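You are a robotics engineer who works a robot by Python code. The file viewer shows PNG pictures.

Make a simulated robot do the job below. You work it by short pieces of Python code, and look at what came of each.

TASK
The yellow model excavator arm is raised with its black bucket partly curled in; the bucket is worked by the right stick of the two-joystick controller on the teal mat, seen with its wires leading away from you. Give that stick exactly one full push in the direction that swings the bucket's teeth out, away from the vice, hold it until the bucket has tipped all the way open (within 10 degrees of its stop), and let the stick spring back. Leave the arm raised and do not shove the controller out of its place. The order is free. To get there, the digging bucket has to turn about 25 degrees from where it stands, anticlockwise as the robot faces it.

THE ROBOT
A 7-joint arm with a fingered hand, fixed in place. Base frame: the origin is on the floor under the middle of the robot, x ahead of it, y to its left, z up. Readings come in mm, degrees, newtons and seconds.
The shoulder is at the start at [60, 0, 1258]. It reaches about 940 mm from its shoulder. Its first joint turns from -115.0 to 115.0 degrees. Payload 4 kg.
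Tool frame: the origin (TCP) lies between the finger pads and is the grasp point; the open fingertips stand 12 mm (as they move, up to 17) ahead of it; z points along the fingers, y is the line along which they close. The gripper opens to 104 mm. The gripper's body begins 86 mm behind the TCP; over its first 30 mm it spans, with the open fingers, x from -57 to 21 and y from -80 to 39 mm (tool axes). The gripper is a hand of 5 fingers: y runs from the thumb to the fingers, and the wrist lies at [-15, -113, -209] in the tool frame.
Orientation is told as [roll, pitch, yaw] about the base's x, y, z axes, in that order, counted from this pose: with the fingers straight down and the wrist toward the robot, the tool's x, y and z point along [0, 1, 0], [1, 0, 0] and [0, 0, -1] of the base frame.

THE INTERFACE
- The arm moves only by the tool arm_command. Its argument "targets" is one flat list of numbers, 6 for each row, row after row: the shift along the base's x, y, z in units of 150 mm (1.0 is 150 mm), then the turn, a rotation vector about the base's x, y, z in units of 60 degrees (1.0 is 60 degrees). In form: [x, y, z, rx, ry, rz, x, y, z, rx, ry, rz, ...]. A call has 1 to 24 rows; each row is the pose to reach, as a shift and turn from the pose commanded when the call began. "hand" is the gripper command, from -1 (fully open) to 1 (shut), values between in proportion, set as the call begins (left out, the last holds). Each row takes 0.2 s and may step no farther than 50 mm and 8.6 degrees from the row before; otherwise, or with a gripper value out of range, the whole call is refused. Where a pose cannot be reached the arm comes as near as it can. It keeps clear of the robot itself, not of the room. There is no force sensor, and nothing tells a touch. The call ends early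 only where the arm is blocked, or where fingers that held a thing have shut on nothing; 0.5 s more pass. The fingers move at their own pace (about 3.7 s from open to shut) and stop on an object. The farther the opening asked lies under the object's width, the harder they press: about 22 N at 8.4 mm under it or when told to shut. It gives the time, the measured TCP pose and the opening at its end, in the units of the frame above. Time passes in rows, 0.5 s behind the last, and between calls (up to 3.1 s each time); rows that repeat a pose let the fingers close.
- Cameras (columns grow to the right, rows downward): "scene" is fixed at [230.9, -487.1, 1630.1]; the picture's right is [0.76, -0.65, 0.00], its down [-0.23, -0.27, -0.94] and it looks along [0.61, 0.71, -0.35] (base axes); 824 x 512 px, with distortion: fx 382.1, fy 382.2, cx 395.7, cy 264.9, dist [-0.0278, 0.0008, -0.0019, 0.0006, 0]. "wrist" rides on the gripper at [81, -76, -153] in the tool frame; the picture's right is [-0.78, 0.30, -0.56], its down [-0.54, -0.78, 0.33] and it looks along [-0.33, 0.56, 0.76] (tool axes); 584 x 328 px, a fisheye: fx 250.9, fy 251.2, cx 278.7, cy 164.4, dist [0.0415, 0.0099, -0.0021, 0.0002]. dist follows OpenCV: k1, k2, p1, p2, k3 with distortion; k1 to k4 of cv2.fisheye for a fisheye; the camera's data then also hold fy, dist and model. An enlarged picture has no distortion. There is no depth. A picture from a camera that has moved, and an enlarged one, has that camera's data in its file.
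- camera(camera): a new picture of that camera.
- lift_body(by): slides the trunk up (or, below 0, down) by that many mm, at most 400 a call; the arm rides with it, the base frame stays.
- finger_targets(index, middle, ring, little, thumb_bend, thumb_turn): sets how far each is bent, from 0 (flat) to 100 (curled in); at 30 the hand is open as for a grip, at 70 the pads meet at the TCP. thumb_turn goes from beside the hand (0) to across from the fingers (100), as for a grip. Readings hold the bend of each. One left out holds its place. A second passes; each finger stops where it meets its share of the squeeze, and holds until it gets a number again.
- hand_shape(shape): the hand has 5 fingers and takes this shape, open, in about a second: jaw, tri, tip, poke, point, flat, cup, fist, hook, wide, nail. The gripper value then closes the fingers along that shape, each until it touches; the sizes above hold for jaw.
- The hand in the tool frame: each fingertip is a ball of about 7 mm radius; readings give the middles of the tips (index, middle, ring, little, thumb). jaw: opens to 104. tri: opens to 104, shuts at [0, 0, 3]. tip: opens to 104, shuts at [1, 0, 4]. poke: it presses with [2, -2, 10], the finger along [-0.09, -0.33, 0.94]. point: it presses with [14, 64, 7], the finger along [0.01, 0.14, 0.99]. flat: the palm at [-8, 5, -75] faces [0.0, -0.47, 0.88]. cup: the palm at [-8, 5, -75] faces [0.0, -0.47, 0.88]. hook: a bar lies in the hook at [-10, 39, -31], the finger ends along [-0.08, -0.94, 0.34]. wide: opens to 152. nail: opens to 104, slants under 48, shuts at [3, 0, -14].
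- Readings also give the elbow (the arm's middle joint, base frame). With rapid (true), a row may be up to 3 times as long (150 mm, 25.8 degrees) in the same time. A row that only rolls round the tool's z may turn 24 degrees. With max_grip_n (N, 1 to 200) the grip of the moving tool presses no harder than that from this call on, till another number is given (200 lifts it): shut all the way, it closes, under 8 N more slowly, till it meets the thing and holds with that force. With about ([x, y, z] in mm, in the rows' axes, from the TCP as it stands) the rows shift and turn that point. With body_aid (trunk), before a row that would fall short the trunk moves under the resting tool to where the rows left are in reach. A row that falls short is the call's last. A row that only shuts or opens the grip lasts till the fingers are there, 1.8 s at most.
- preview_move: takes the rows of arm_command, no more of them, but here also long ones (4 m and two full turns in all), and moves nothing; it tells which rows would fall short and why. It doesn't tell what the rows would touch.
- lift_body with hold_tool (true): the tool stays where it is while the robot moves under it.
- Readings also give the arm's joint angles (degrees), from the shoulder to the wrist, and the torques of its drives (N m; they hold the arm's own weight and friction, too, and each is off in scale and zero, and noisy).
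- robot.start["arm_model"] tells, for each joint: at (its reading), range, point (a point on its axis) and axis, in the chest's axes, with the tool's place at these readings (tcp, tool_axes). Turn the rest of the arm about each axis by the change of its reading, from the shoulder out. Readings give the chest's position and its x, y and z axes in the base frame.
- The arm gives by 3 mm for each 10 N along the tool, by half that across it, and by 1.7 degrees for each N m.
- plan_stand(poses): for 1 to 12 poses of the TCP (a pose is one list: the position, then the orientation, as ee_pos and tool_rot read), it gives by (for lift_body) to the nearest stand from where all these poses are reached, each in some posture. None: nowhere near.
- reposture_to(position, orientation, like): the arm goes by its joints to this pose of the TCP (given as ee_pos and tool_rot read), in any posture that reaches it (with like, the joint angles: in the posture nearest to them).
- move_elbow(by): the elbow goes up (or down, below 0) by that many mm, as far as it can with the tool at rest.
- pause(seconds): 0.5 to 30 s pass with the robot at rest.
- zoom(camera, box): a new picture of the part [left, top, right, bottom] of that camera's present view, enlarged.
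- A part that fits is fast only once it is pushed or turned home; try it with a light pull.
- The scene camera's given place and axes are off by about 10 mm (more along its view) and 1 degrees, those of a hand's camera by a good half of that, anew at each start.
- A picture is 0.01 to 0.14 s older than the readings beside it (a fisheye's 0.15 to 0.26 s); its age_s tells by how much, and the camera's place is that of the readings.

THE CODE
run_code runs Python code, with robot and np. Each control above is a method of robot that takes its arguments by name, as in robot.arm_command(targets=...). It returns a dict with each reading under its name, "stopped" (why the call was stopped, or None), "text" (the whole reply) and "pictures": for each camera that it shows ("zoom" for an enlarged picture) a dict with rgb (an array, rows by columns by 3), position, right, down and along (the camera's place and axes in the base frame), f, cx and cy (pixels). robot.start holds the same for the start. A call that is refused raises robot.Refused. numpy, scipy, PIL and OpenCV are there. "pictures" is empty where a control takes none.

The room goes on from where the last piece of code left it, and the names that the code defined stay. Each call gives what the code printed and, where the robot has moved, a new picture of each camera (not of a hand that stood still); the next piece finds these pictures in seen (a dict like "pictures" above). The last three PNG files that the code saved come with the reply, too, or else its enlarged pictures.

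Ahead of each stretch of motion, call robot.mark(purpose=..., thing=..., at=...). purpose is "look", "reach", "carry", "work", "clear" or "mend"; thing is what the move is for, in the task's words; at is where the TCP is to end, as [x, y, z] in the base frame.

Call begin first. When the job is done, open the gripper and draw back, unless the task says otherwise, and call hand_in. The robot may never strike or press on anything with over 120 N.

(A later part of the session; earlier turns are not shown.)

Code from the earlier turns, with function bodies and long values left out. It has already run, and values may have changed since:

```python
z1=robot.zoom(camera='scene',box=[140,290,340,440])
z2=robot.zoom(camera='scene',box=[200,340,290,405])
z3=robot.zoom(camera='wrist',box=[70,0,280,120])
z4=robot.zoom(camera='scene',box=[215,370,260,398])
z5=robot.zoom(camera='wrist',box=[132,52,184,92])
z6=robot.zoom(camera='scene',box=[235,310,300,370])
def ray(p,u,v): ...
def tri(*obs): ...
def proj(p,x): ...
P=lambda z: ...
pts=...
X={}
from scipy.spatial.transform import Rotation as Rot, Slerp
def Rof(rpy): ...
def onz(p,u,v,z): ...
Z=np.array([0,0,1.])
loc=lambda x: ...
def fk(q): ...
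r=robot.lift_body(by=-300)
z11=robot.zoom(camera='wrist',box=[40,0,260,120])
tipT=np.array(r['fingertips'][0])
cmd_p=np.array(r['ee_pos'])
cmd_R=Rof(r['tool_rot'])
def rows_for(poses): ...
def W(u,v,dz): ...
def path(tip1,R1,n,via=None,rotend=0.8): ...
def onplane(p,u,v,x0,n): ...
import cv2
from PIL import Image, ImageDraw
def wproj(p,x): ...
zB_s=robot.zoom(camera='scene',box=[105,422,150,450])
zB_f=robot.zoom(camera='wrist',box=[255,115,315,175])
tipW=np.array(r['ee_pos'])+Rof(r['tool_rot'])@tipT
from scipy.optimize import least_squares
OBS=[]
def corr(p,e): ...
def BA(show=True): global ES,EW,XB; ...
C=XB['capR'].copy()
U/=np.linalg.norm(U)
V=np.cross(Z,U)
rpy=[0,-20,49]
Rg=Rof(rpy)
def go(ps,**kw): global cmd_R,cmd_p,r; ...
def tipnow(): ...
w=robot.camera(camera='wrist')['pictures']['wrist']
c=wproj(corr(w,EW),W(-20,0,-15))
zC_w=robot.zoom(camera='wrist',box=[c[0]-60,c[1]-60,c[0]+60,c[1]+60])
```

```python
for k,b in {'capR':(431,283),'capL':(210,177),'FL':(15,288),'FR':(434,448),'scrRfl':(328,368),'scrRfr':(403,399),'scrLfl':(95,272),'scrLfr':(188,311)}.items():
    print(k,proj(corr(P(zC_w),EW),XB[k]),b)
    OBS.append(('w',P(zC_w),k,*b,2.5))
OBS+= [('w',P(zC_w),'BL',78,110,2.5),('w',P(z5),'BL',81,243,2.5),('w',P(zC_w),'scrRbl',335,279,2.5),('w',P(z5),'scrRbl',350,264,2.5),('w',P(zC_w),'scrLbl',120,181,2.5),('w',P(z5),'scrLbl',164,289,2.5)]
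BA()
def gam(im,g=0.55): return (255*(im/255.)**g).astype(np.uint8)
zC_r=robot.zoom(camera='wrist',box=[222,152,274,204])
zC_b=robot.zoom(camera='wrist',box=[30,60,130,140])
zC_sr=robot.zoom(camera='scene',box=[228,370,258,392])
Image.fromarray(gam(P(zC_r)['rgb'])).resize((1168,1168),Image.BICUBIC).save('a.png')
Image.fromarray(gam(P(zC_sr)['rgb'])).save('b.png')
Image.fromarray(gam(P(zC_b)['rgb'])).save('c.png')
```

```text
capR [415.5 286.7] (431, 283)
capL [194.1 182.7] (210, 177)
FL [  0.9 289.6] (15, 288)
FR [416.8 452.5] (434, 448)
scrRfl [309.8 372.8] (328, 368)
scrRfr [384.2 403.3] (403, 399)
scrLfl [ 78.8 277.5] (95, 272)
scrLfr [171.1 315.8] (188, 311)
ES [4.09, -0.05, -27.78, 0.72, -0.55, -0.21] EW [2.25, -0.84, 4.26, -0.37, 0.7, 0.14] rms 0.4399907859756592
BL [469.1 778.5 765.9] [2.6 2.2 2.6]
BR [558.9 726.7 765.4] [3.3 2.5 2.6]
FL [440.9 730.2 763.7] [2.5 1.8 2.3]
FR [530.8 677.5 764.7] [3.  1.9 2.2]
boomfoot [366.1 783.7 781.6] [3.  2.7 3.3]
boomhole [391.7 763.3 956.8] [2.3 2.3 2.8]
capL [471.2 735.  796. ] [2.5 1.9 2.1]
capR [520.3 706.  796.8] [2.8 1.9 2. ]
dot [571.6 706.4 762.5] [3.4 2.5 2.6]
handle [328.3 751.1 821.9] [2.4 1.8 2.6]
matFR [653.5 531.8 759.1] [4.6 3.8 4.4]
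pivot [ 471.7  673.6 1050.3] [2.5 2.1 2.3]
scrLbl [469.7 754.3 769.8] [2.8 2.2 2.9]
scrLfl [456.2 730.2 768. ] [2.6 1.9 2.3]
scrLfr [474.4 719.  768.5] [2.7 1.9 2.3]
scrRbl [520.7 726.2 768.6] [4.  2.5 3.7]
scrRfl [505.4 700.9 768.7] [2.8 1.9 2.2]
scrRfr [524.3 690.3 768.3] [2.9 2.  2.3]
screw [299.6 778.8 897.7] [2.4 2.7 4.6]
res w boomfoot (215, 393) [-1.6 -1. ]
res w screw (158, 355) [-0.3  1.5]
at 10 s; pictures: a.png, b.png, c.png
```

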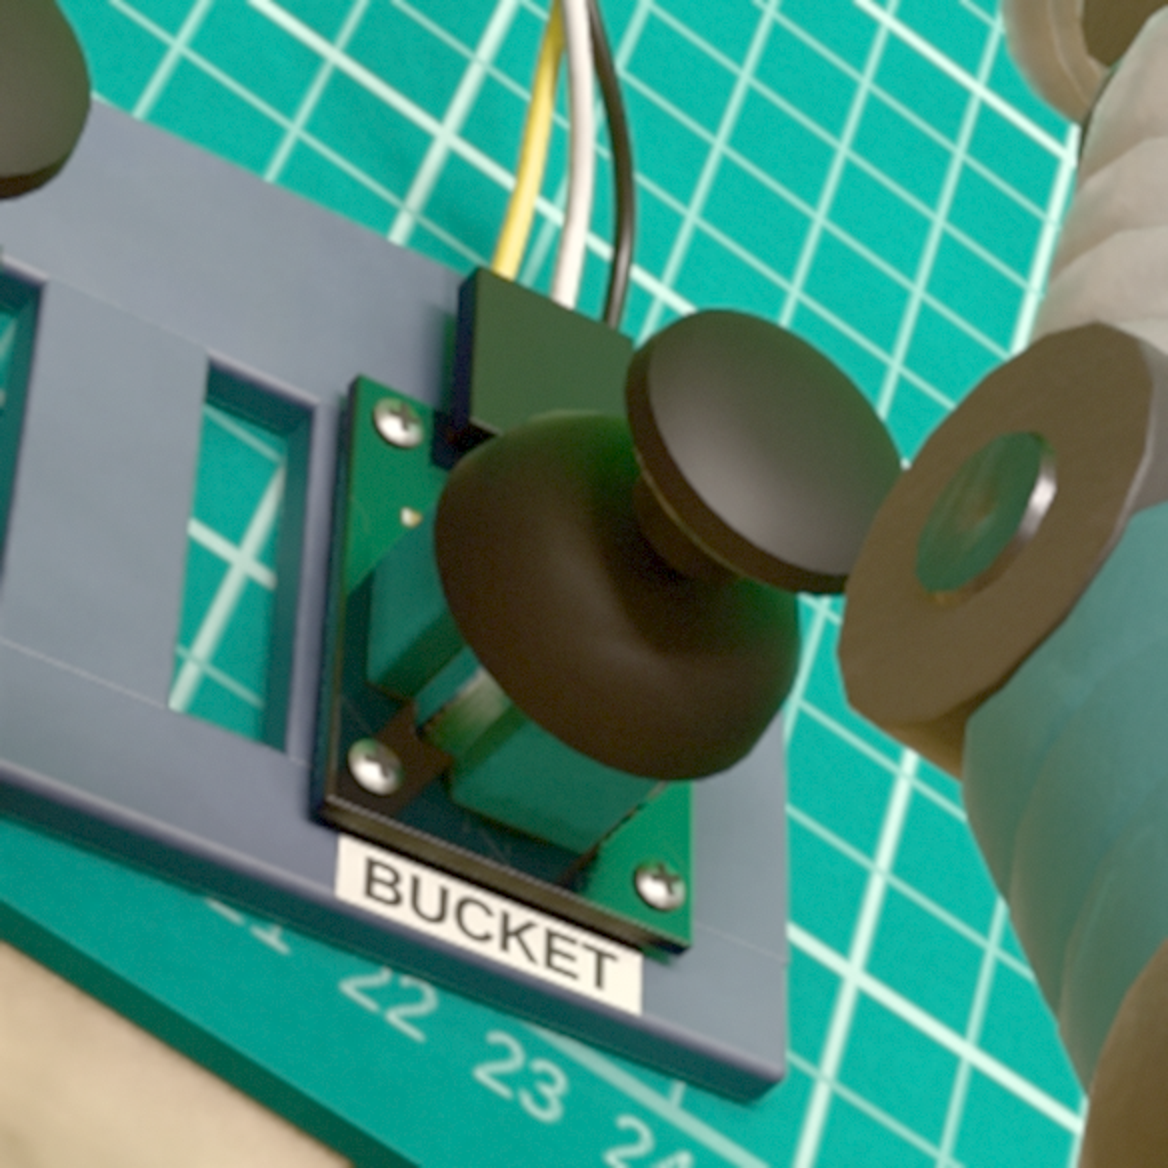

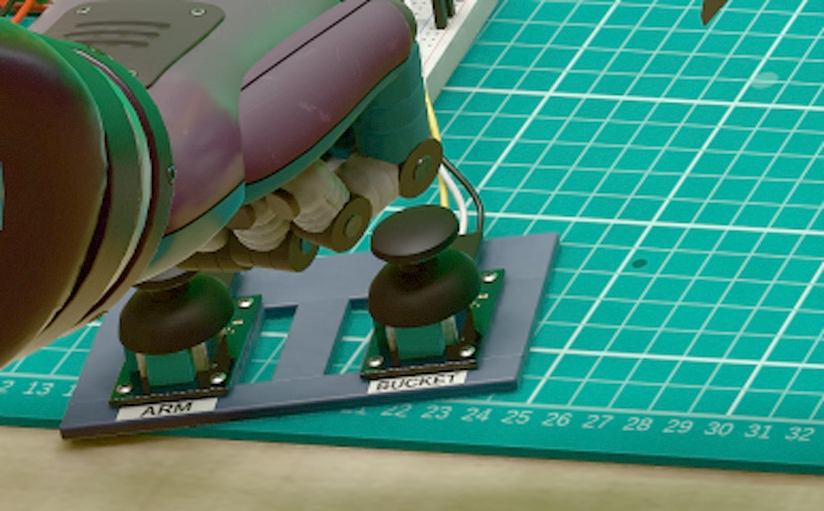

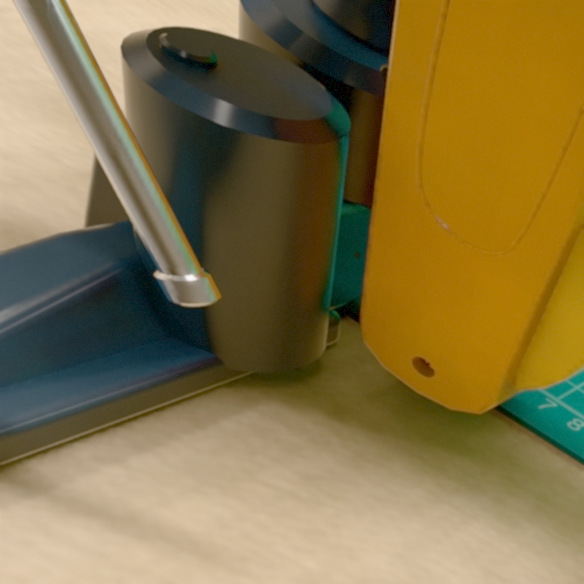

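```python
OBS+=[('w',P(zC_b),'boomfoot',423,367,4),('w',P(zC_b),'handle',189,292,8)]
for k,b in {'scrRfl':(375,767),'scrRfr':(660,886),'scrRbl':(398,423),'FR':(785,1072)}.items(): OBS.append(('w',P(zC_r),k,b[0]/2-.25,b[1]/2-.25,3))
BA(False)
C=XB['capR'].copy();print(C)
def rect(p,z,u0,u1,v0,v1,s=4,Ua=None,Va=None):
    Ua=U if Ua is None else Ua;Va=V if Va is None else Va
    uu,vv=np.meshgrid(np.arange(u0,u1,1/s),np.arange(v1,v0,-1/s))
    Pw=np.array([C[0],C[1],z])+uu[...,None]*Ua+vv[...,None]*Va-p['position']
    d=Pw@p['along']
    return cv2.remap(p['rgb'],(p['cx']+p['f']*(Pw@p['right'])/d).astype('f4'),(p['cy']+p['f']*(Pw@p['down'])/d).astype('f4'),cv2.INTER_CUBIC)
zC_m=robot.zoom(camera='wrist',box=[100,30,300,230])
a=rect(corr(P(zC_m),EW),761.5,-150,90,-60,160);b=rect(corr(P(z2),ES),761.5,-150,90,-60,160)
Image.fromarray(np.hstack([a,b])).save('a.png')
def pitch(im,s=4):
    g=im.astype(float);m=(g[...,1]>g[...,0]+25)&(g[...,2]>g[...,0]+20)&(g[...,1]>70)
    h=g[...,0]-cv2.GaussianBlur(g[...,0],(0,0),8);h=np.clip(h,-15,30)*m
    yy,xx=np.nonzero(m);hv=h[m];out=[]
    from scipy.optimize import minimize
    F=np.abs(np.fft.fft2(h,(4096,4096)));fy,fx=np.meshgrid(np.fft.fftfreq(4096),np.fft.fftfreq(4096),indexing='ij');per=1/np.maximum(np.hypot(fx,fy),1e-9)/s
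    for sel in (fx>np.abs(fy),fy>np.abs(fx)):
        i=np.argmax(F*(sel&(per>8)&(per<12)));f0=np.array([fx.flat[i],fy.flat[i]])*1000
        o=minimize(lambda f:-abs((hv*np.exp(2j*np.pi*(f[0]*xx+f[1]*yy)/1000)).sum()),f0,method='Nelder-Mead',options={'initial_simplex':[f0,f0+[.1,0],f0+[0,.1]]})
        out.append((round(1000/np.hypot(*o.x)/s,3),round(np.degrees(np.arctan2(o.x[1],o.x[0])),2)))
    return out
print(pitch(a),pitch(b),pitch(rect(corr(P(z5),EW),761.5,-150,90,-60,160)))
```

```text
ES [6.26, -1.25, -27.71, 0.71, -0.65, -0.26] EW [2.13, -0.72, 4.16, -0.35, 0.74, 0.11] rms 0.45511992964099507
[519.9 705.7 797.3]
[(np.float64(10.134), np.float64(15.08)), (np.float64(10.192), np.float64(104.88))] [(np.float64(9.991), np.float64(14.62)), (np.float64(10.036), np.float64(104.37))] [(np.float64(10.025), np.float64(15.04)), (np.float64(10.017), np.float64(104.65))]
at 10 s; pictures: a.png
```

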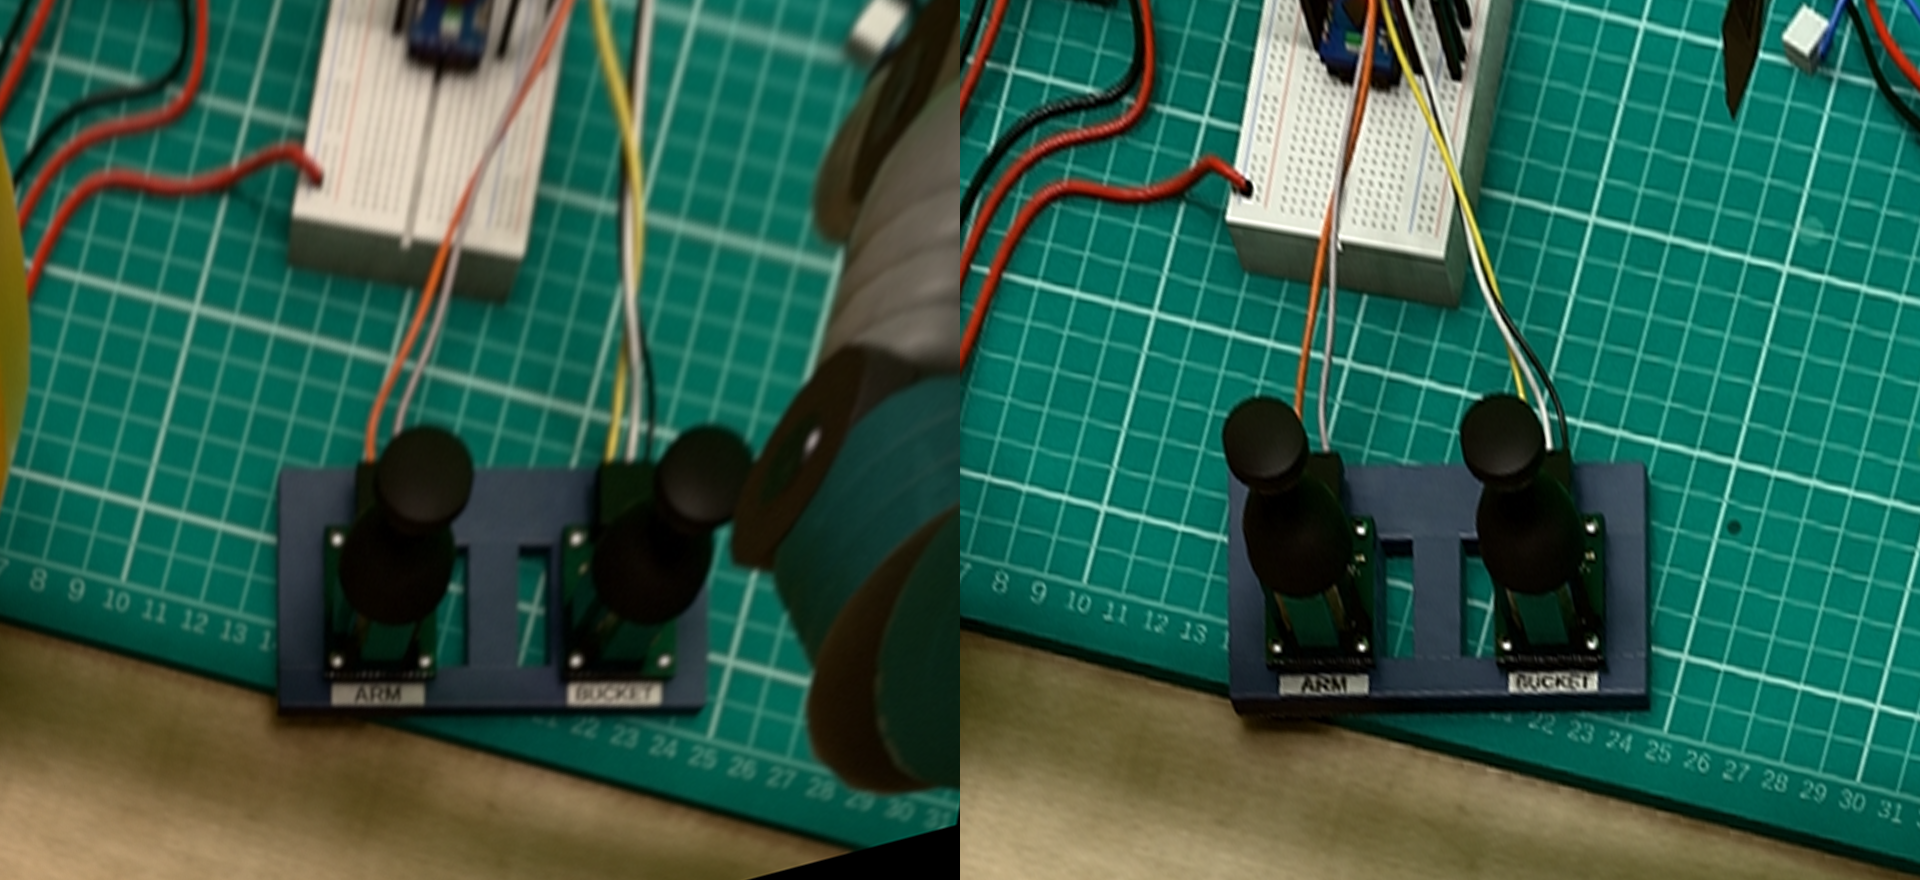

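```python
from scipy.optimize import minimize
from scipy.ndimage import map_coordinates
ang=np.arctan2(U[1],U[0])-np.radians(14.8)
Um=np.array([np.cos(ang),np.sin(ang),0]);Vm=np.cross(Z,Um)
# major crossing near rectified px (195,322) -> mat origin
M0=np.array([C[0],C[1],762.5])+(-150+195/4)*U+(160-322/4)*V
def rect2(p,O,Ua,Va,u0,u1,v0,v1,s):
    uu,vv=np.meshgrid(np.arange(u0,u1,1/s),np.arange(v0,v1,1/s))
    Pw=O+uu[...,None]*Ua+vv[...,None]*Va-p['position'];d=Pw@p['along']
    return cv2.remap(p['rgb'],(p['cx']+p['f']*(Pw@p['right'])/d).astype('f4'),(p['cy']+p['f']*(Pw@p['down'])/d).astype('f4'),cv2.INTER_CUBIC),uu,vv
def gridobs(p,e,O,Ua,Va,half=12):
    q=corr(p,e);out=[]
    for i in range(-6,34,2):
        for j in range(-4,20,2):
            G=O+10*i*Ua+10*j*Va
            im,uu,vv=rect2(q,G,Ua,Va,-half,half,-half,half,4);g=im.astype(float)
            m=(g[...,1]>g[...,0]+12)&(g[...,2]>g[...,0]+8)&(g[...,1]>55)&(g[...,2]>0.65*g[...,1])
            if m.mean()<0.985: continue
            h=g.sum(2);wn=np.cos(uu/half*np.pi/2)*np.cos(vv/half*np.pi/2);h=(h-(h*wn).sum()/wn.sum())*wn
            a=(h*np.exp(2j*np.pi*uu/10)).sum();b=(h*np.exp(2j*np.pi*vv/10)).sum()
            du,dv=np.angle(a)*10/2/np.pi,np.angle(b)*10/2/np.pi
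            out.append((10*i,10*j,*proj(q,G+du*Ua+dv*Va),du,dv))
    return np.array(out)
GR=[]
for c,p,dz in (('w',P(zC_m),0),('w',P(zC_w),0),('w',P(z5),0),('w',P(z3),0),('w',P(z11),0),('s',P(z2),0),('s',P(z4),0)):
    g=gridobs(p,EW if c=='w' else ES,M0+dz*Z,Um,Vm)
    print(c,len(g),*( (g[:,4:].mean(0),g[:,4:].std(0),g[:,4:].min(0),g[:,4:].max(0)) if len(g) else ()))
    GR.append((c,p,g))
```

```text
w 26 [0.1 1.6] [0.9 3. ] [-1.  -4.9] [2.  4.9]
w 10 [1.  2.2] [0.7 2.5] [-0.4 -4.8] [2.  4.7]
w 15 [0.4 1.7] [0.2 0.1] [0.2 1.4] [0.8 1.9]
w 96 [0.6 2.5] [0.5 0.5] [-0.3  1.5] [1.5 3.8]
w 74 [-0.2  1.3] [0.6 0.9] [-1.1 -0.2] [1.2 3.6]
s 75 [-0.3  2.1] [0.2 0.6] [-1.   0.5] [0.2 3. ]
s 16 [0.  1.2] [0.2 0.5] [-0.2  0.4] [0.4 1.7]
at 10 s; pictures: none, as the robot has not moved
```

```python
M0=M0+2*Vm+0.3*Um
def BA2():
    global ES,EW,XB,M0,Um,Vm,EV
    names=sorted({o[2] for o in OBS if isinstance(o[2],str)})
    views=sorted({tuple(o[1]['position']) for o in OBS if o[0]=='w'})
    nv=len(views);o0=16+6*nv
    def cam(x,c,p):
        if c=='s': return corr(p,x[:6])
        i=views.index(tuple(p['position']));return corr(p,x[6:12]+x[16+6*i:22+6*i])
    def res(x):
        out=list(x[:6]/np.array([10,10,25,1,1,1]))+list(x[6:12]/np.array([5,5,12,.6,.6,.6]))+list(x[16:o0]/np.tile([.5,.5,.5,.12,.12,.12],nv))
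        for c,p,k,u,v,s in OBS:
            pt=x[o0+3*names.index(k):o0+3+3*names.index(k)] if isinstance(k,str) else k
            q=corr(p,x[6:12]) if (c=='w' and not isinstance(k,str)) else cam(x,c,p)
            out+=list((proj(q,pt)-[u,v])/s)
        ua=np.array([np.cos(x[15]),np.sin(x[15]),0]);va=np.cross(Z,ua)
        for c,p,g in GR:
            if not len(g): continue
            q=cam(x,c,p);d=x[12:15]+g[:,:1]*ua+g[:,1:2]*va-q['position'];zz=d@q['along']
            out+=list((q['cx']+q['f']*(d@q['right'])/zz-g[:,2])/1.0)+list((q['cy']+q['f']*(d@q['down'])/zz-g[:,3])/1.0)
        return np.array(out)
    x0=np.concatenate([ES,EW,M0,[np.arctan2(Um[1],Um[0])],np.zeros(6*nv)]+[XB.get(k,C) for k in names])
    s=least_squares(res,x0,loss='soft_l1',x_scale='jac');sd=np.sqrt(np.diag(np.linalg.inv(s.jac.T@s.jac)));x=s.x
    ES,EW,M0=x[:6],x[6:12],x[12:15];Um=np.array([np.cos(x[15]),np.sin(x[15]),0]);Vm=np.cross(Z,Um)
    EV={v:x[16+6*i:22+6*i] for i,v in enumerate(views)}
    XB={k:x[o0+3*i:o0+3+3*i] for i,k in enumerate(names)}
    print('ES',ES.round(2).tolist(),'EW',EW.round(2).tolist(),sd[6:12],'M0',M0,np.degrees(x[15]),'rms',np.sqrt(np.mean(s.fun**2)))
    for v in EV: print(np.array(v),EV[v].round(2).tolist())
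for it in range(2):
    GR=[(c,p,gridobs(p,EW if c=='w' else ES,M0,Um,Vm)) for c,p,g in GR]
    GR=[(c,p,g[np.abs(g[:,4:]).max(1)<3.5]) for c,p,g in GR]
    BA2()
for k in XB: print(k,XB[k])
C=XB['capR'].copy()
U=XB['scrRfr']-XB['scrLfl']+XB['FR']-XB['FL'];U[2]=0;U/=np.linalg.norm(U);V=np.cross(Z,U);print(np.degrees(np.arctan2(V[1],V[0])))
for k in XB: print(k,loc(XB[k]))
def overlay(p,e,circles,sc=2,g=0.55):
    q=corr(p,e);im=Image.fromarray(gam(p['rgb'],g));im=im.resize((im.width*sc,im.height*sc),Image.BICUBIC);d=ImageDraw.Draw(im)
    for c,n,rad,col in circles:
        n=np.array(c)-q['position'] if n is None else np.array(n,float);n=n/np.linalg.norm(n);a=np.cross(n,[1,0.1,0]);a/=np.linalg.norm(a);b=np.cross(n,a)
        d.line([tuple((proj(q,c+rad*(np.cos(t)*a+np.sin(t)*b))+.5)*sc-.5) for t in np.linspace(0,2*np.pi,60)],fill=col)
    return im
eC=EW+EV[tuple(P(zC_r)['position'])]
circ=[(C-0.5*Z,Z,9.5,'red'),(C-3*Z,Z,9.5,'yellow'),(C-15*Z,Z,13,'cyan')]
overlay(P(zC_r),eC,circ).save('a.png');overlay(P(z4),ES,circ).crop((700,200,1400,800)).save('b.png');overlay(P(z5),EW+EV[tuple(P(z5)['position'])],circ).crop((600,350,1100,800)).save('c.png')
```

```text
ES [6.21, 1.59, -26.04, 0.67, -0.62, 0.01] EW [2.98, -0.96, 6.07, -0.37, 0.51, 0.08] [0.7 0.6 1.2 0.1 0.1 0.2] M0 [472.5 826.3 761.9] -44.96910284580004 rms 0.3078950471282028
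[  41.6  546.8 1352.1] [0.18, 0.01, -0.11, -0.05, 0.04, 0.03]
[  42.   545.9 1054.6] [0.24, -0.26, -0.19, 0.01, 0.04, 0.04]
[321.8 603.8 955.2] [-0.71, 0.43, 0.37, 0.0, -0.08, -0.08]
ES [6.0, 1.73, -26.03, 0.67, -0.62, 0.02] EW [3.04, -0.99, 6.2, -0.37, 0.49, 0.08] [0.7 0.6 1.2 0.1 0.1 0.2] M0 [472.5 826.4 761.8] -44.977879490989906 rms 0.30688076807586595
[  41.6  546.8 1352.1] [0.18, 0.0, -0.08, -0.05, 0.04, 0.03]
[  42.   545.9 1054.6] [0.23, -0.27, -0.21, 0.01, 0.03, 0.04]
[321.8 603.8 955.2] [-0.74, 0.45, 0.35, 0.0, -0.08, -0.07]
BL [468.9 778.6 764.6]
BR [557.6 726.5 765. ]
FL [439.8 729.5 764.1]
FR [529.7 677.6 764.6]
boomfoot [365.  782.3 782.8]
boomhole [391.1 762.4 956.8]
capL [470.1 734.5 796.1]
capR [519.1 705.9 796.4]
dot [570.3 706.3 762. ]
handle [326.9 749.3 823.5]
matFR [652.2 532.1 757.9]
pivot [ 471.5  673.  1049.6]
scrLbl [469.4 754.3 768.7]
scrLfl [455.1 729.6 768.4]
scrLfr [473.3 718.6 768.7]
scrRbl [519.  725.9 768.7]
scrRfl [504.2 700.7 768.8]
scrRfr [523.1 690.3 768.1]
screw [299.  777.9 898.5]
60.02636571359618
BL [-79.8  38.  764.6]
BR [ 23.   37.1 765. ]
FL [-80.5 -19.2 764.1]
FR [ 23.3 -19.2 764.6]
boomfoot [-171.7  -10.8  782.8]
boomhole [-139.1  -15.   956.8]
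capL [-56.8   0.2 796.1]
capR [  0.    0.  796.4]
dot [ 44.1  25.9 762. ]
handle [-188.3  -58.5  823.5]
matFR [202.1 -84.  757.9]
pivot [ -24.8  -52.3 1049.6]
scrLbl [-67.3  17.1 768.7]
scrLfl [-67.3 -11.5 768.4]
scrLfr [-46.1 -11.9 768.7]
scrRbl [-10.1  17.2 768.7]
scrRfl [-10.4 -11.9 768.8]
scrRfr [ 11.2 -11.4 768.1]
screw [-226.7  -47.6  898.5]
at 10 s; pictures: a.png, b.png, c.png
```

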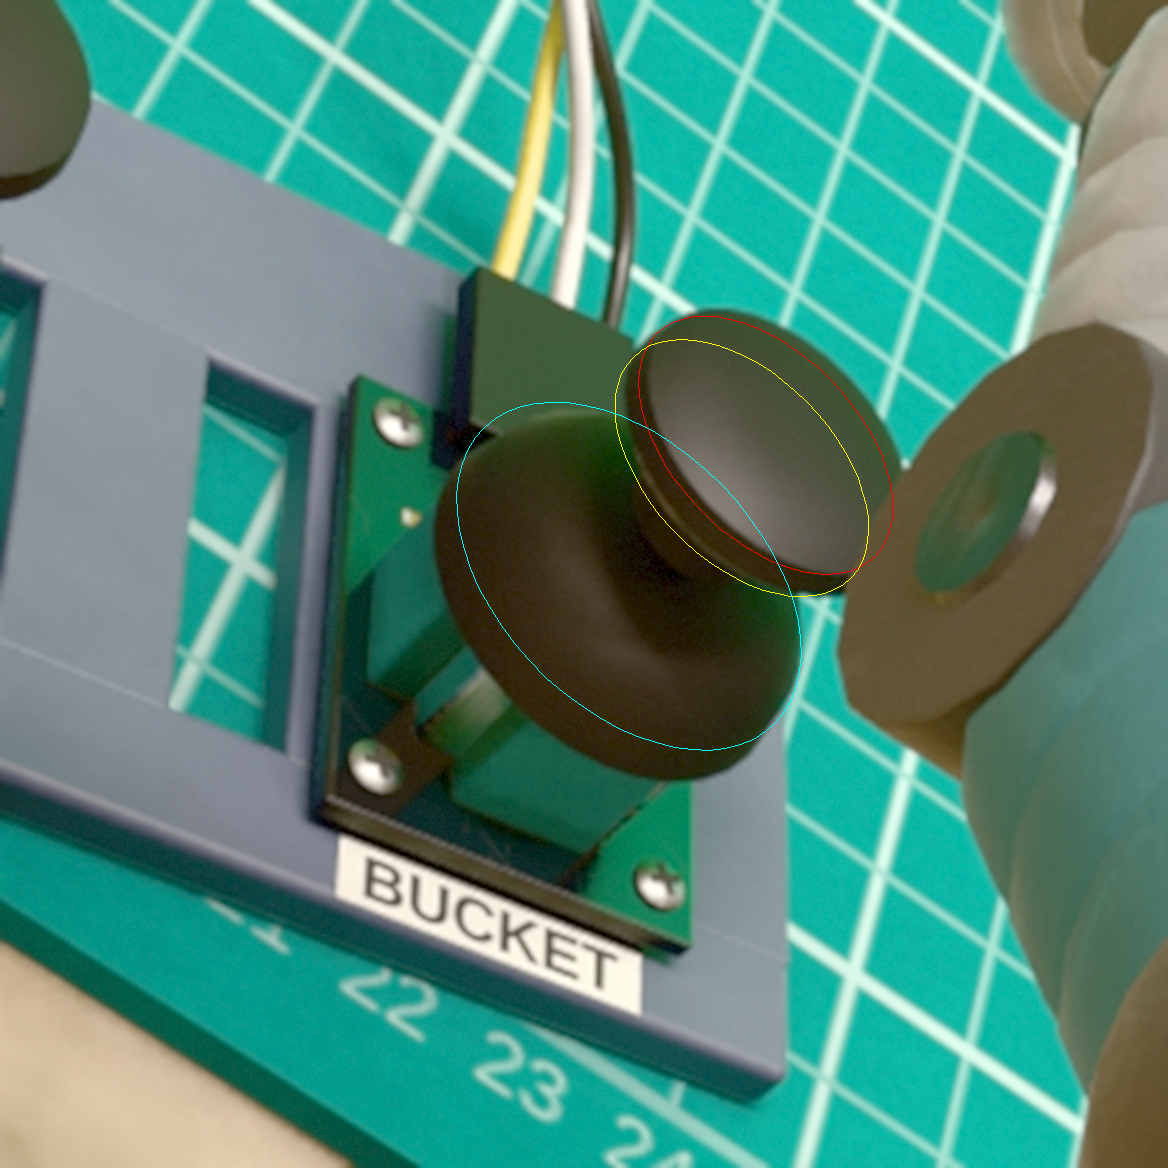

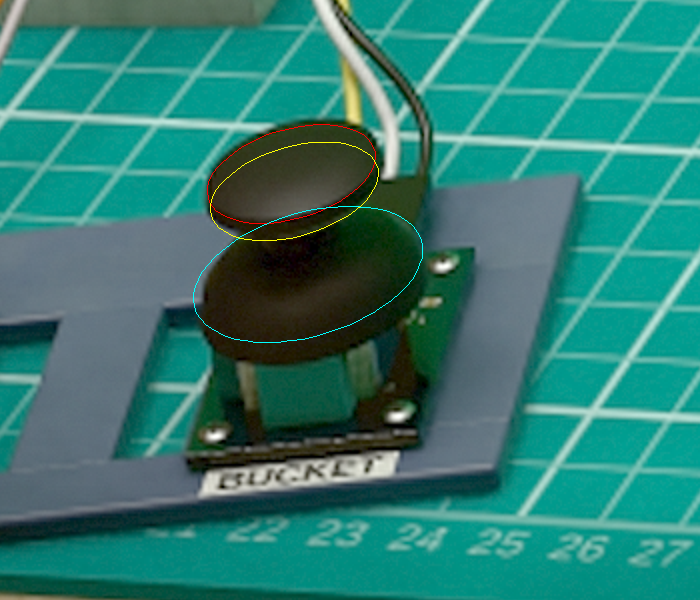

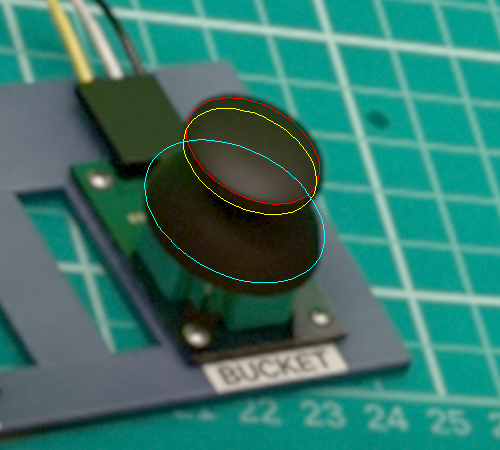

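```python
C=C+0.3*U+0.2*V
ps=path(W(0,-23,0.2),Rg,6,via=W(-2,-27,25))
print(robot.preview_move(targets=rows_for(ps+[(W(0,-5,2)-Rg@tipT,Rg)]))['text'])
BOX_B=[235,310,300,370]
b0=P(robot.zoom(camera='scene',box=BOX_B))
go(ps);print(r['text'])
BOX_W=[235,105,325,195]
w0=P(robot.zoom(camera='wrist',box=BOX_W))
def stickcirc(d=V,th=0,piv=775.):
    n=Z*np.cos(np.radians(th))+d*np.sin(np.radians(th));O=np.array([C[0],C[1],piv])
    return [(O+n*(796.3-piv),n,9.55,'red'),(O+n*(794.2-piv),n,9.55,'yellow'),(O+n*(779-piv),n,12.6,'cyan')]
scr=[(XB[k],Z,1.7,'magenta') for k in('scrRfl','scrRfr','scrRbl','scrLfr','scrLbl','scrLfl')]
overlay(w0,eC,stickcirc()+scr+[(tipnow(),None,7,'white')]).save('a.png')
Image.fromarray(P(robot.zoom(camera='scene',box=[180,300,320,410]))['rgb']).save('b.png')
```

```text
every row is in reach
fingertips at the last pose, as now bent (base frame): [[517.0, 701.0, 798.0], [481.0, 624.0, 833.0], [490.0, 612.0, 836.0], [497.0, 602.0, 840.0], [490.0, 678.0, 817.0]]
t 11.6 stopped None ee [482.2, 634.8, 778.6] [0.1, -19.8, 48.9] err [ 1.  -1.1 -1.4] tip [  1.5 -23.4 795.1] [12.6, 57.7, 3.3]
time_s: 11.6
ee_pos: [482.2, 634.8, 778.6]
tool_rot: [0.1, -19.8, 48.9]
width: 0.2
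shape: point
bend: [29.0, 100.0, 100.0, 100.0, 98.0, 87.0]
fingertips: [[12.6, 57.7, 3.3], [-9.5, -7.9, -58.4], [-24.6, -9.7, -61.9], [-36.7, -10.1, -67.3], [17.8, 31.2, -27.1]]
joint angles: [-72.4, 61.4, -28.0, 67.6, -69.6, -6.4, 94.9]
joint torques: [0.33, -22.27, -3.83, -6.81, 0.18, 0.06, -0.07]
elbow: [153.8, 294.8, 1124.5]
joints allow a turn about the tool's z of: [80.0, -90.0]
trunk travel left (down, up): [-538.0, 452.0]
chest position: [0.9, 1.9, 958.7]
chest axes: [[1.0, 0.0, -0.001], [0.0, 1.0, -0.0028], [0.001, 0.0028, 1.0]]
at 12 s; pictures: scene, wrist, a.png, b.png
```

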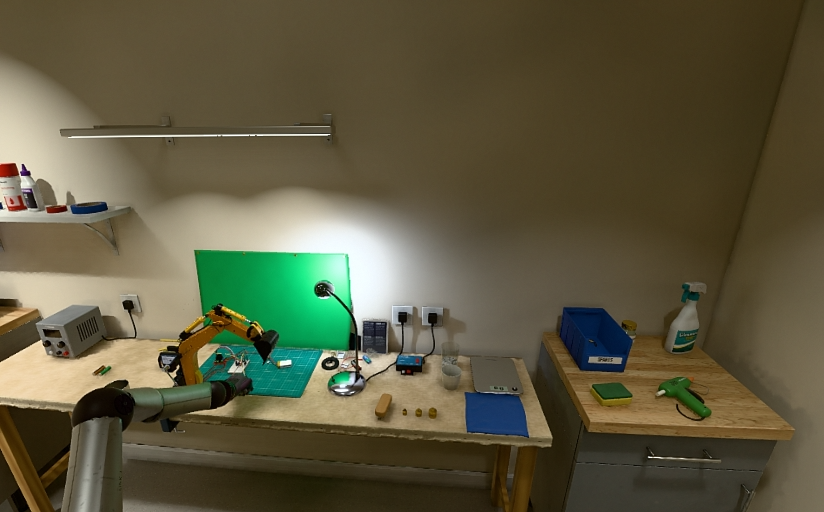

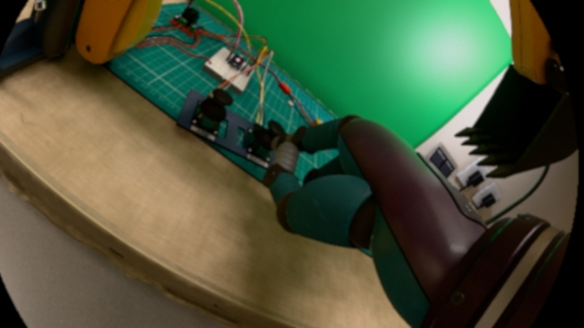

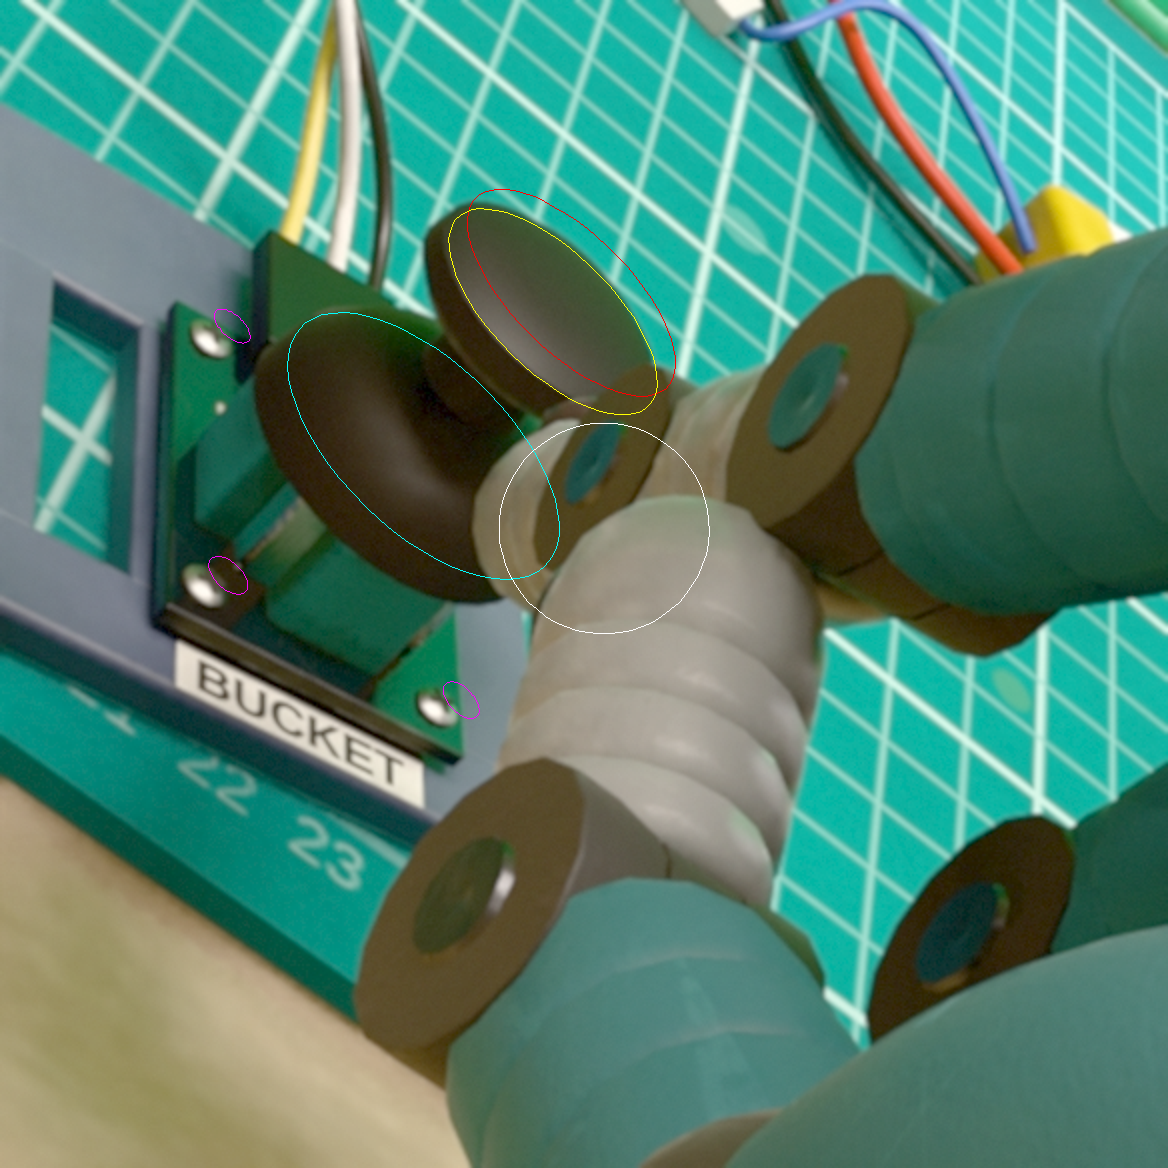

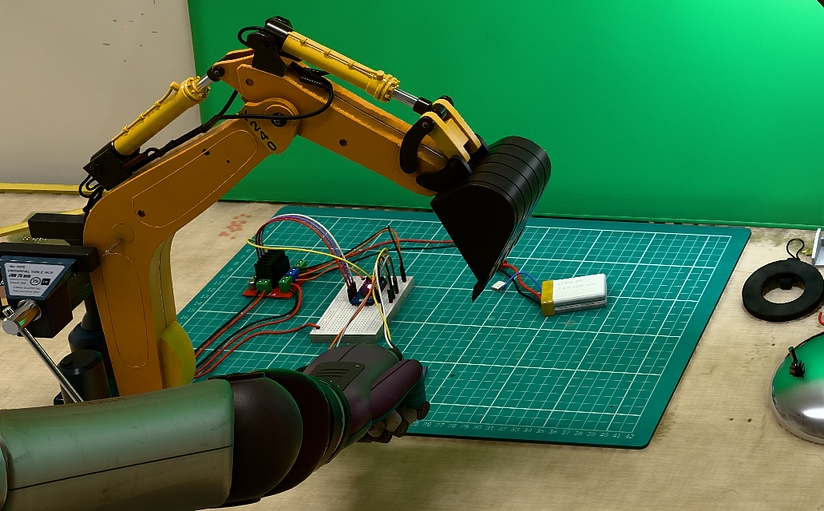

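```python
def campose(pics):
    e=EW.copy()
    for it in range(2):
        G=[(p,gridobs(p,e,M0,Um,Vm)) for p in pics];G=[(p,g[np.abs(g[:,4:]).max(1)<4]) for p,g in G if len(g)]
        def res(x):
            out=list((x-EW)/np.array([1.5,1.5,1.5,.2,.2,.2]))
            for p,g in G:
                q=corr(p,x);d=M0+g[:,:1]*Um+g[:,1:2]*Vm-q['position'];zz=d@q['along']
                out+=list(q['cx']+q['f']*(d@q['right'])/zz-g[:,2])+list(q['cy']+q['f']*(d@q['down'])/zz-g[:,3])
            return out
        e=least_squares(res,e,loss='soft_l1').x
    return e
def axes(q): return np.array([q['right'],q['down'],q['along']]).T
def look(name='a.png',d=V,th=0,piv=775.):
    wz=P(robot.zoom(camera='wrist',box=BOX_W));wm=P(robot.zoom(camera='wrist',box=[110,10,330,210]));wp=P(robot.zoom(camera='wrist',box=[170,70,290,190]))
    e=campose([wm,wp,wz]);q=corr(wz,e);q0=corr(wz,EW)
    tv=q['position']+axes(q)@axes(q0).T@(tipnow()-q0['position'])
    print('view err',(e-EW).round(2).tolist(),'tip by view',loc(tv),'by reading',loc(tipnow()))
    qp=corr(wp,e);out={}
    for k in ('scrRfl','scrRbl','scrLfr','scrLfl','scrLbl'):
        c=proj(qp,XB[k])
        for it in range(4):
            yy,xx=np.mgrid[:584,:584];h=np.clip(wp['rgb'][...,0].astype(float)-60,0,30)*(np.hypot(xx-c[0],yy-c[1])<12)
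            if h.sum()>0: c=np.array([(h*xx).sum(),(h*yy).sum()])/h.sum()
        out[k]=loc(onz(qp,*c,768.7))[:2].round(1).tolist()
    print('screws',out)
    overlay(wz,e,stickcirc(d,th,piv)+scr+[(tv,None,7,'white')]).save(name)
    return wz,e,tv
L0=look()
nB=Vm.copy()
qb=corr(b0,ES);pin=onplane(qb,283,252,XB['pivot'],nB);print('pin',loc(pin))
def bmask(p):
    g=cv2.GaussianBlur(p['rgb'],(0,0),1).astype(float);return (g.max(2)<45).astype('f4')
def bucket(p=None):
    # angle of the bucket's near side plate, from the edge that runs to the teeth
    p=p or P(robot.zoom(camera='scene',box=BOX_B));q=corr(p,ES);m=bmask(p);O=pin-18*nB;out=[]
    A=np.arange(-150,10,0.1)
    for rad in np.arange(45,75,2.):
        d=O+rad*(np.cos(np.radians(A))[:,None]*Um+np.sin(np.radians(A))[:,None]*Z)-q['position'];zz=d@q['along']
        v=map_coordinates(m,[q['cy']+q['f']*(d@q['down'])/zz,q['cx']+q['f']*(d@q['right'])/zz],order=1)>.5
        run=np.convolve(v,np.ones(80),'valid')==80
        if run.any(): out.append(A[np.argmax(run)])
    return float(np.median(out)),p
print(bucket(b0)[0],bucket(P(z6))[0],bucket()[0])
a0=bucket(b0)[0]
```

```text
view err [0.57, -0.18, -1.6, 0.06, -0.02, -0.09] tip by view [  1.  -24.3 796.4] by reading [  1.5 -23.4 795.1]
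screws {'scrRfl': [-11.3, -12.6], 'scrRbl': [-11.0, 16.3], 'scrLfr': [-46.9, -12.6], 'scrLfl': [-67.8, -12.6], 'scrLbl': [-68.3, 16.4]}
pin [ 71.3 -78.3 998.1]
-59.10000000000517 -58.70000000000519 -59.10000000000517
at 12 s; pictures: a.png
```

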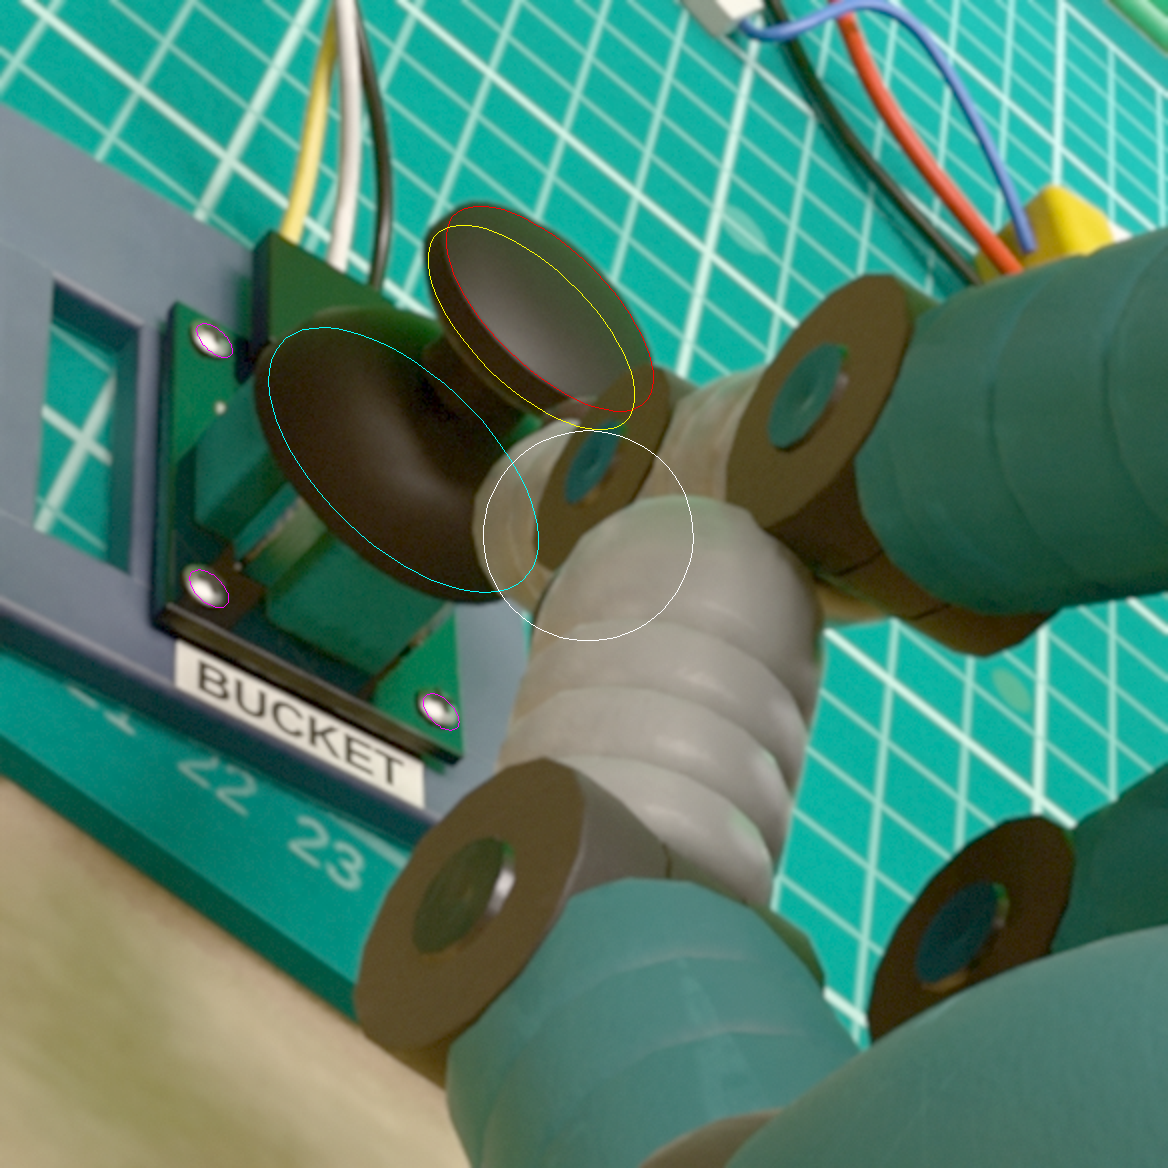

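```python
robot.mark(purpose='work',thing='right stick of the two-joystick controller',at=[float(v) for v in W(0,-12.8,0.4)-Rg@tipT])
go(path(W(0,-12.8,0.4),Rg,3))
a1,b1=bucket();print('bucket change',a1-a0)
if a1-a0<-1:
    robot.mark(purpose='clear',thing='right stick of the two-joystick controller',at=[float(v) for v in W(0,-21,0.4)-Rg@tipT])
    go(path(W(0,-21,0.4),Rg,2))
elif a1-a0>1:
    go(path(W(0,-7.5,1.6),Rg,3))
L1=look(th=9)
a1,b1=bucket();print('bucket change',a1-a0)
Image.fromarray(b1['rgb']).save('b.png')
```

```text
t 13.7 stopped None ee [486.7, 644.5, 778.9] [0.1, -19.9, 48.9] err [ 0.4 -0.3 -1.3] tip [  0.4  -8.1 803.1] [13.7, 64.6, -2.3]
bucket change 7.899999999999551
t 14.8 stopped None ee [488.2, 648.0, 779.9] [0.2, -19.8, 48.8] err [-0.8 -1.4 -1.5] tip [ -0.6  -5.7 801.3] [14.1, 62.3, -0.3]
view err [0.11, 1.88, -0.32, -0.03, -0.02, -0.08] tip by view [  0.   -7.3 800.4] by reading [ -0.6  -5.7 801.3]
screws {'scrRfl': [-7.1, -15.3], 'scrRbl': [-9.3, 22.2], 'scrLfr': [-46.4, -12.1], 'scrLfl': [-67.7, -12.0], 'scrLbl': [-66.0, 17.2]}
bucket change 25.999999999998522
at 16 s; pictures: scene, wrist, a.png, b.png
```

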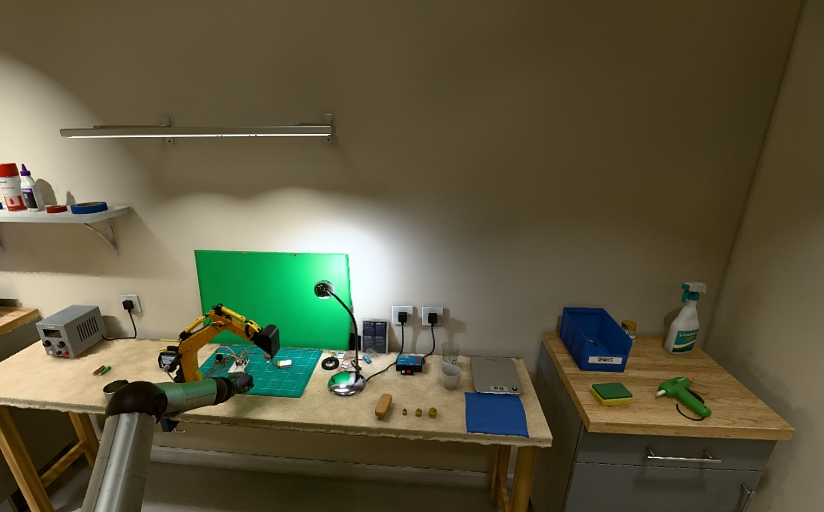

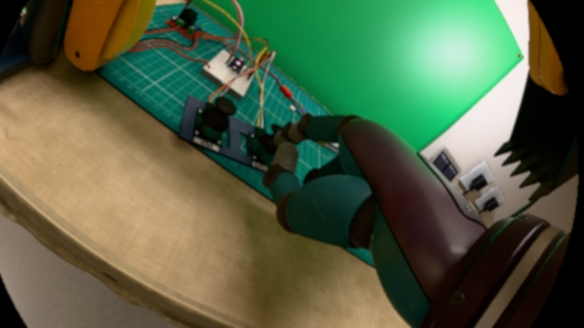

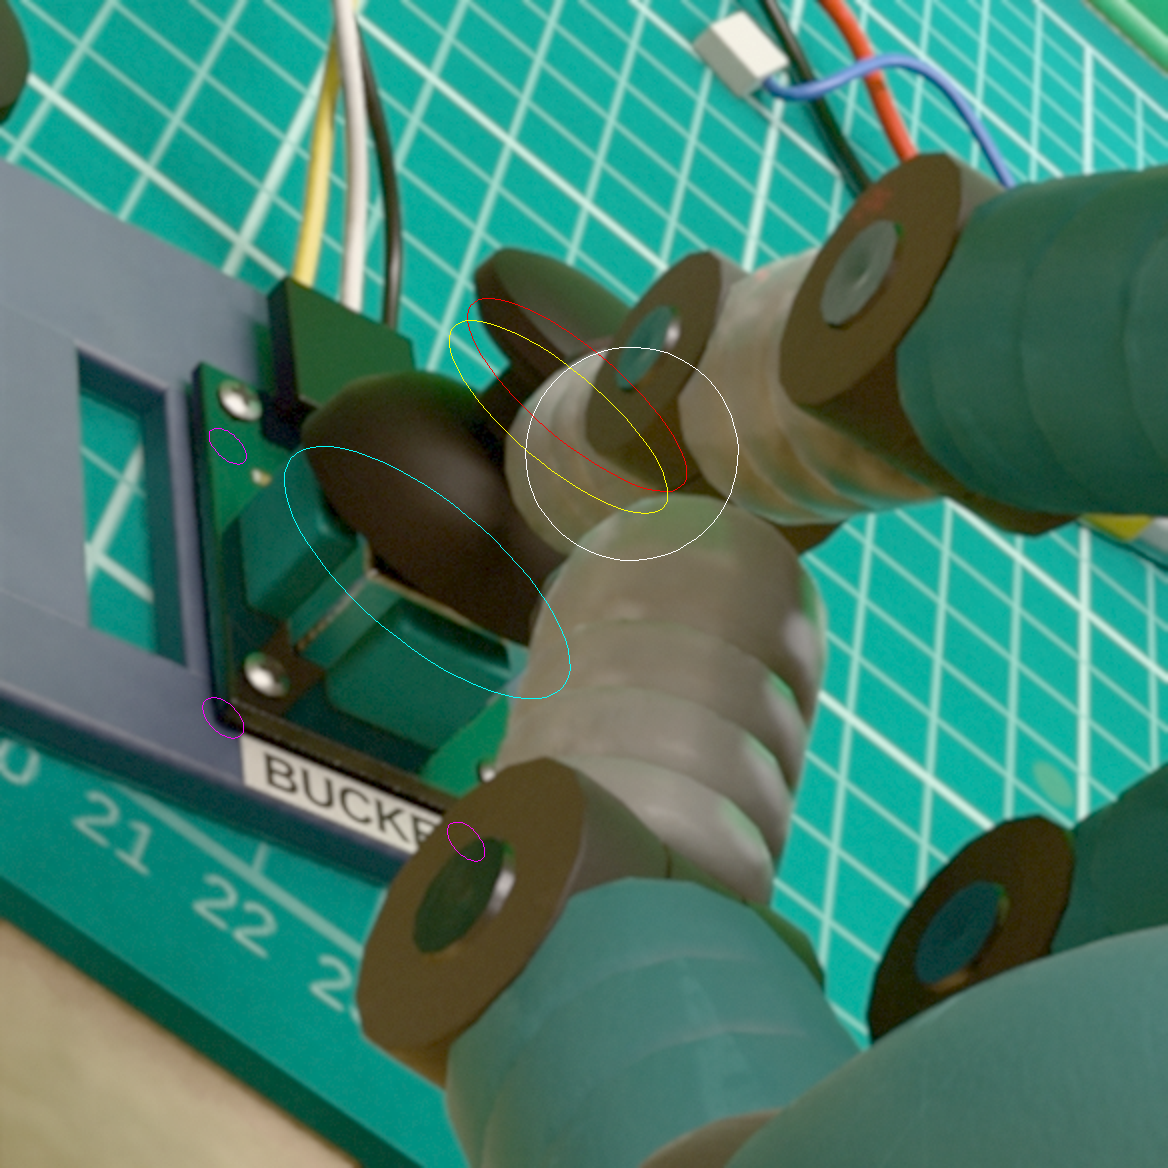

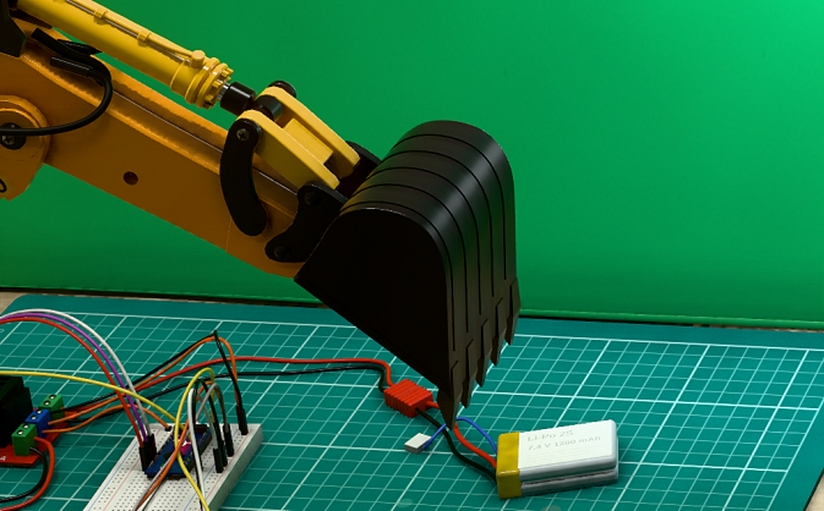

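```python
print(r['text'])
rr=robot.camera(camera='wrist');print(rr['text'])
wA=P(robot.zoom(camera='wrist',box=[245,112,301,168]))
wB=P(robot.zoom(camera='wrist',box=[170,70,290,190]))
Image.fromarray(gam(wA['rgb'],0.5)).resize((1168,1168),Image.BICUBIC).save('a.png')
overlay(wB,L1[1],scr+[(XB[k],Z,0.7,'red') for k in('FL','FR','BL','BR')]).save('b.png')
sA=P(robot.zoom(camera='scene',box=[225,368,270,398]))
Image.fromarray(gam(sA['rgb'])).save('c.png')
print(bucket()[0]-a0)
```

```text
time_s: 14.8
ee_pos: [488.2, 648.0, 779.9]
tool_rot: [0.2, -19.8, 48.8]
width: 0.1
shape: point
bend: [29.0, 100.0, 100.0, 100.0, 98.0, 87.0]
fingertips: [[14.1, 62.3, -0.3], [-9.5, -7.9, -58.4], [-24.6, -9.7, -61.9], [-36.7, -10.1, -67.3], [17.8, 31.2, -27.1]]
joint angles: [-61.1, 60.5, -7.3, 63.0, -82.1, 3.8, 92.3]
joint torques: [0.78, -23.96, -1.2, -8.08, 0.09, 0.09, -0.01]
elbow: [209.5, 266.0, 1132.7]
joints allow a turn about the tool's z of: [80.0, -80.0]
trunk travel left (down, up): [-538.0, 452.0]
chest position: [1.0, 1.8, 958.8]
chest axes: [[1.0, 0.0, -0.0012], [0.0, 1.0, -0.0026], [0.0012, 0.0026, 1.0]]
taken
25.999999999998522
at 16 s; pictures: a.png, b.png, c.png
```

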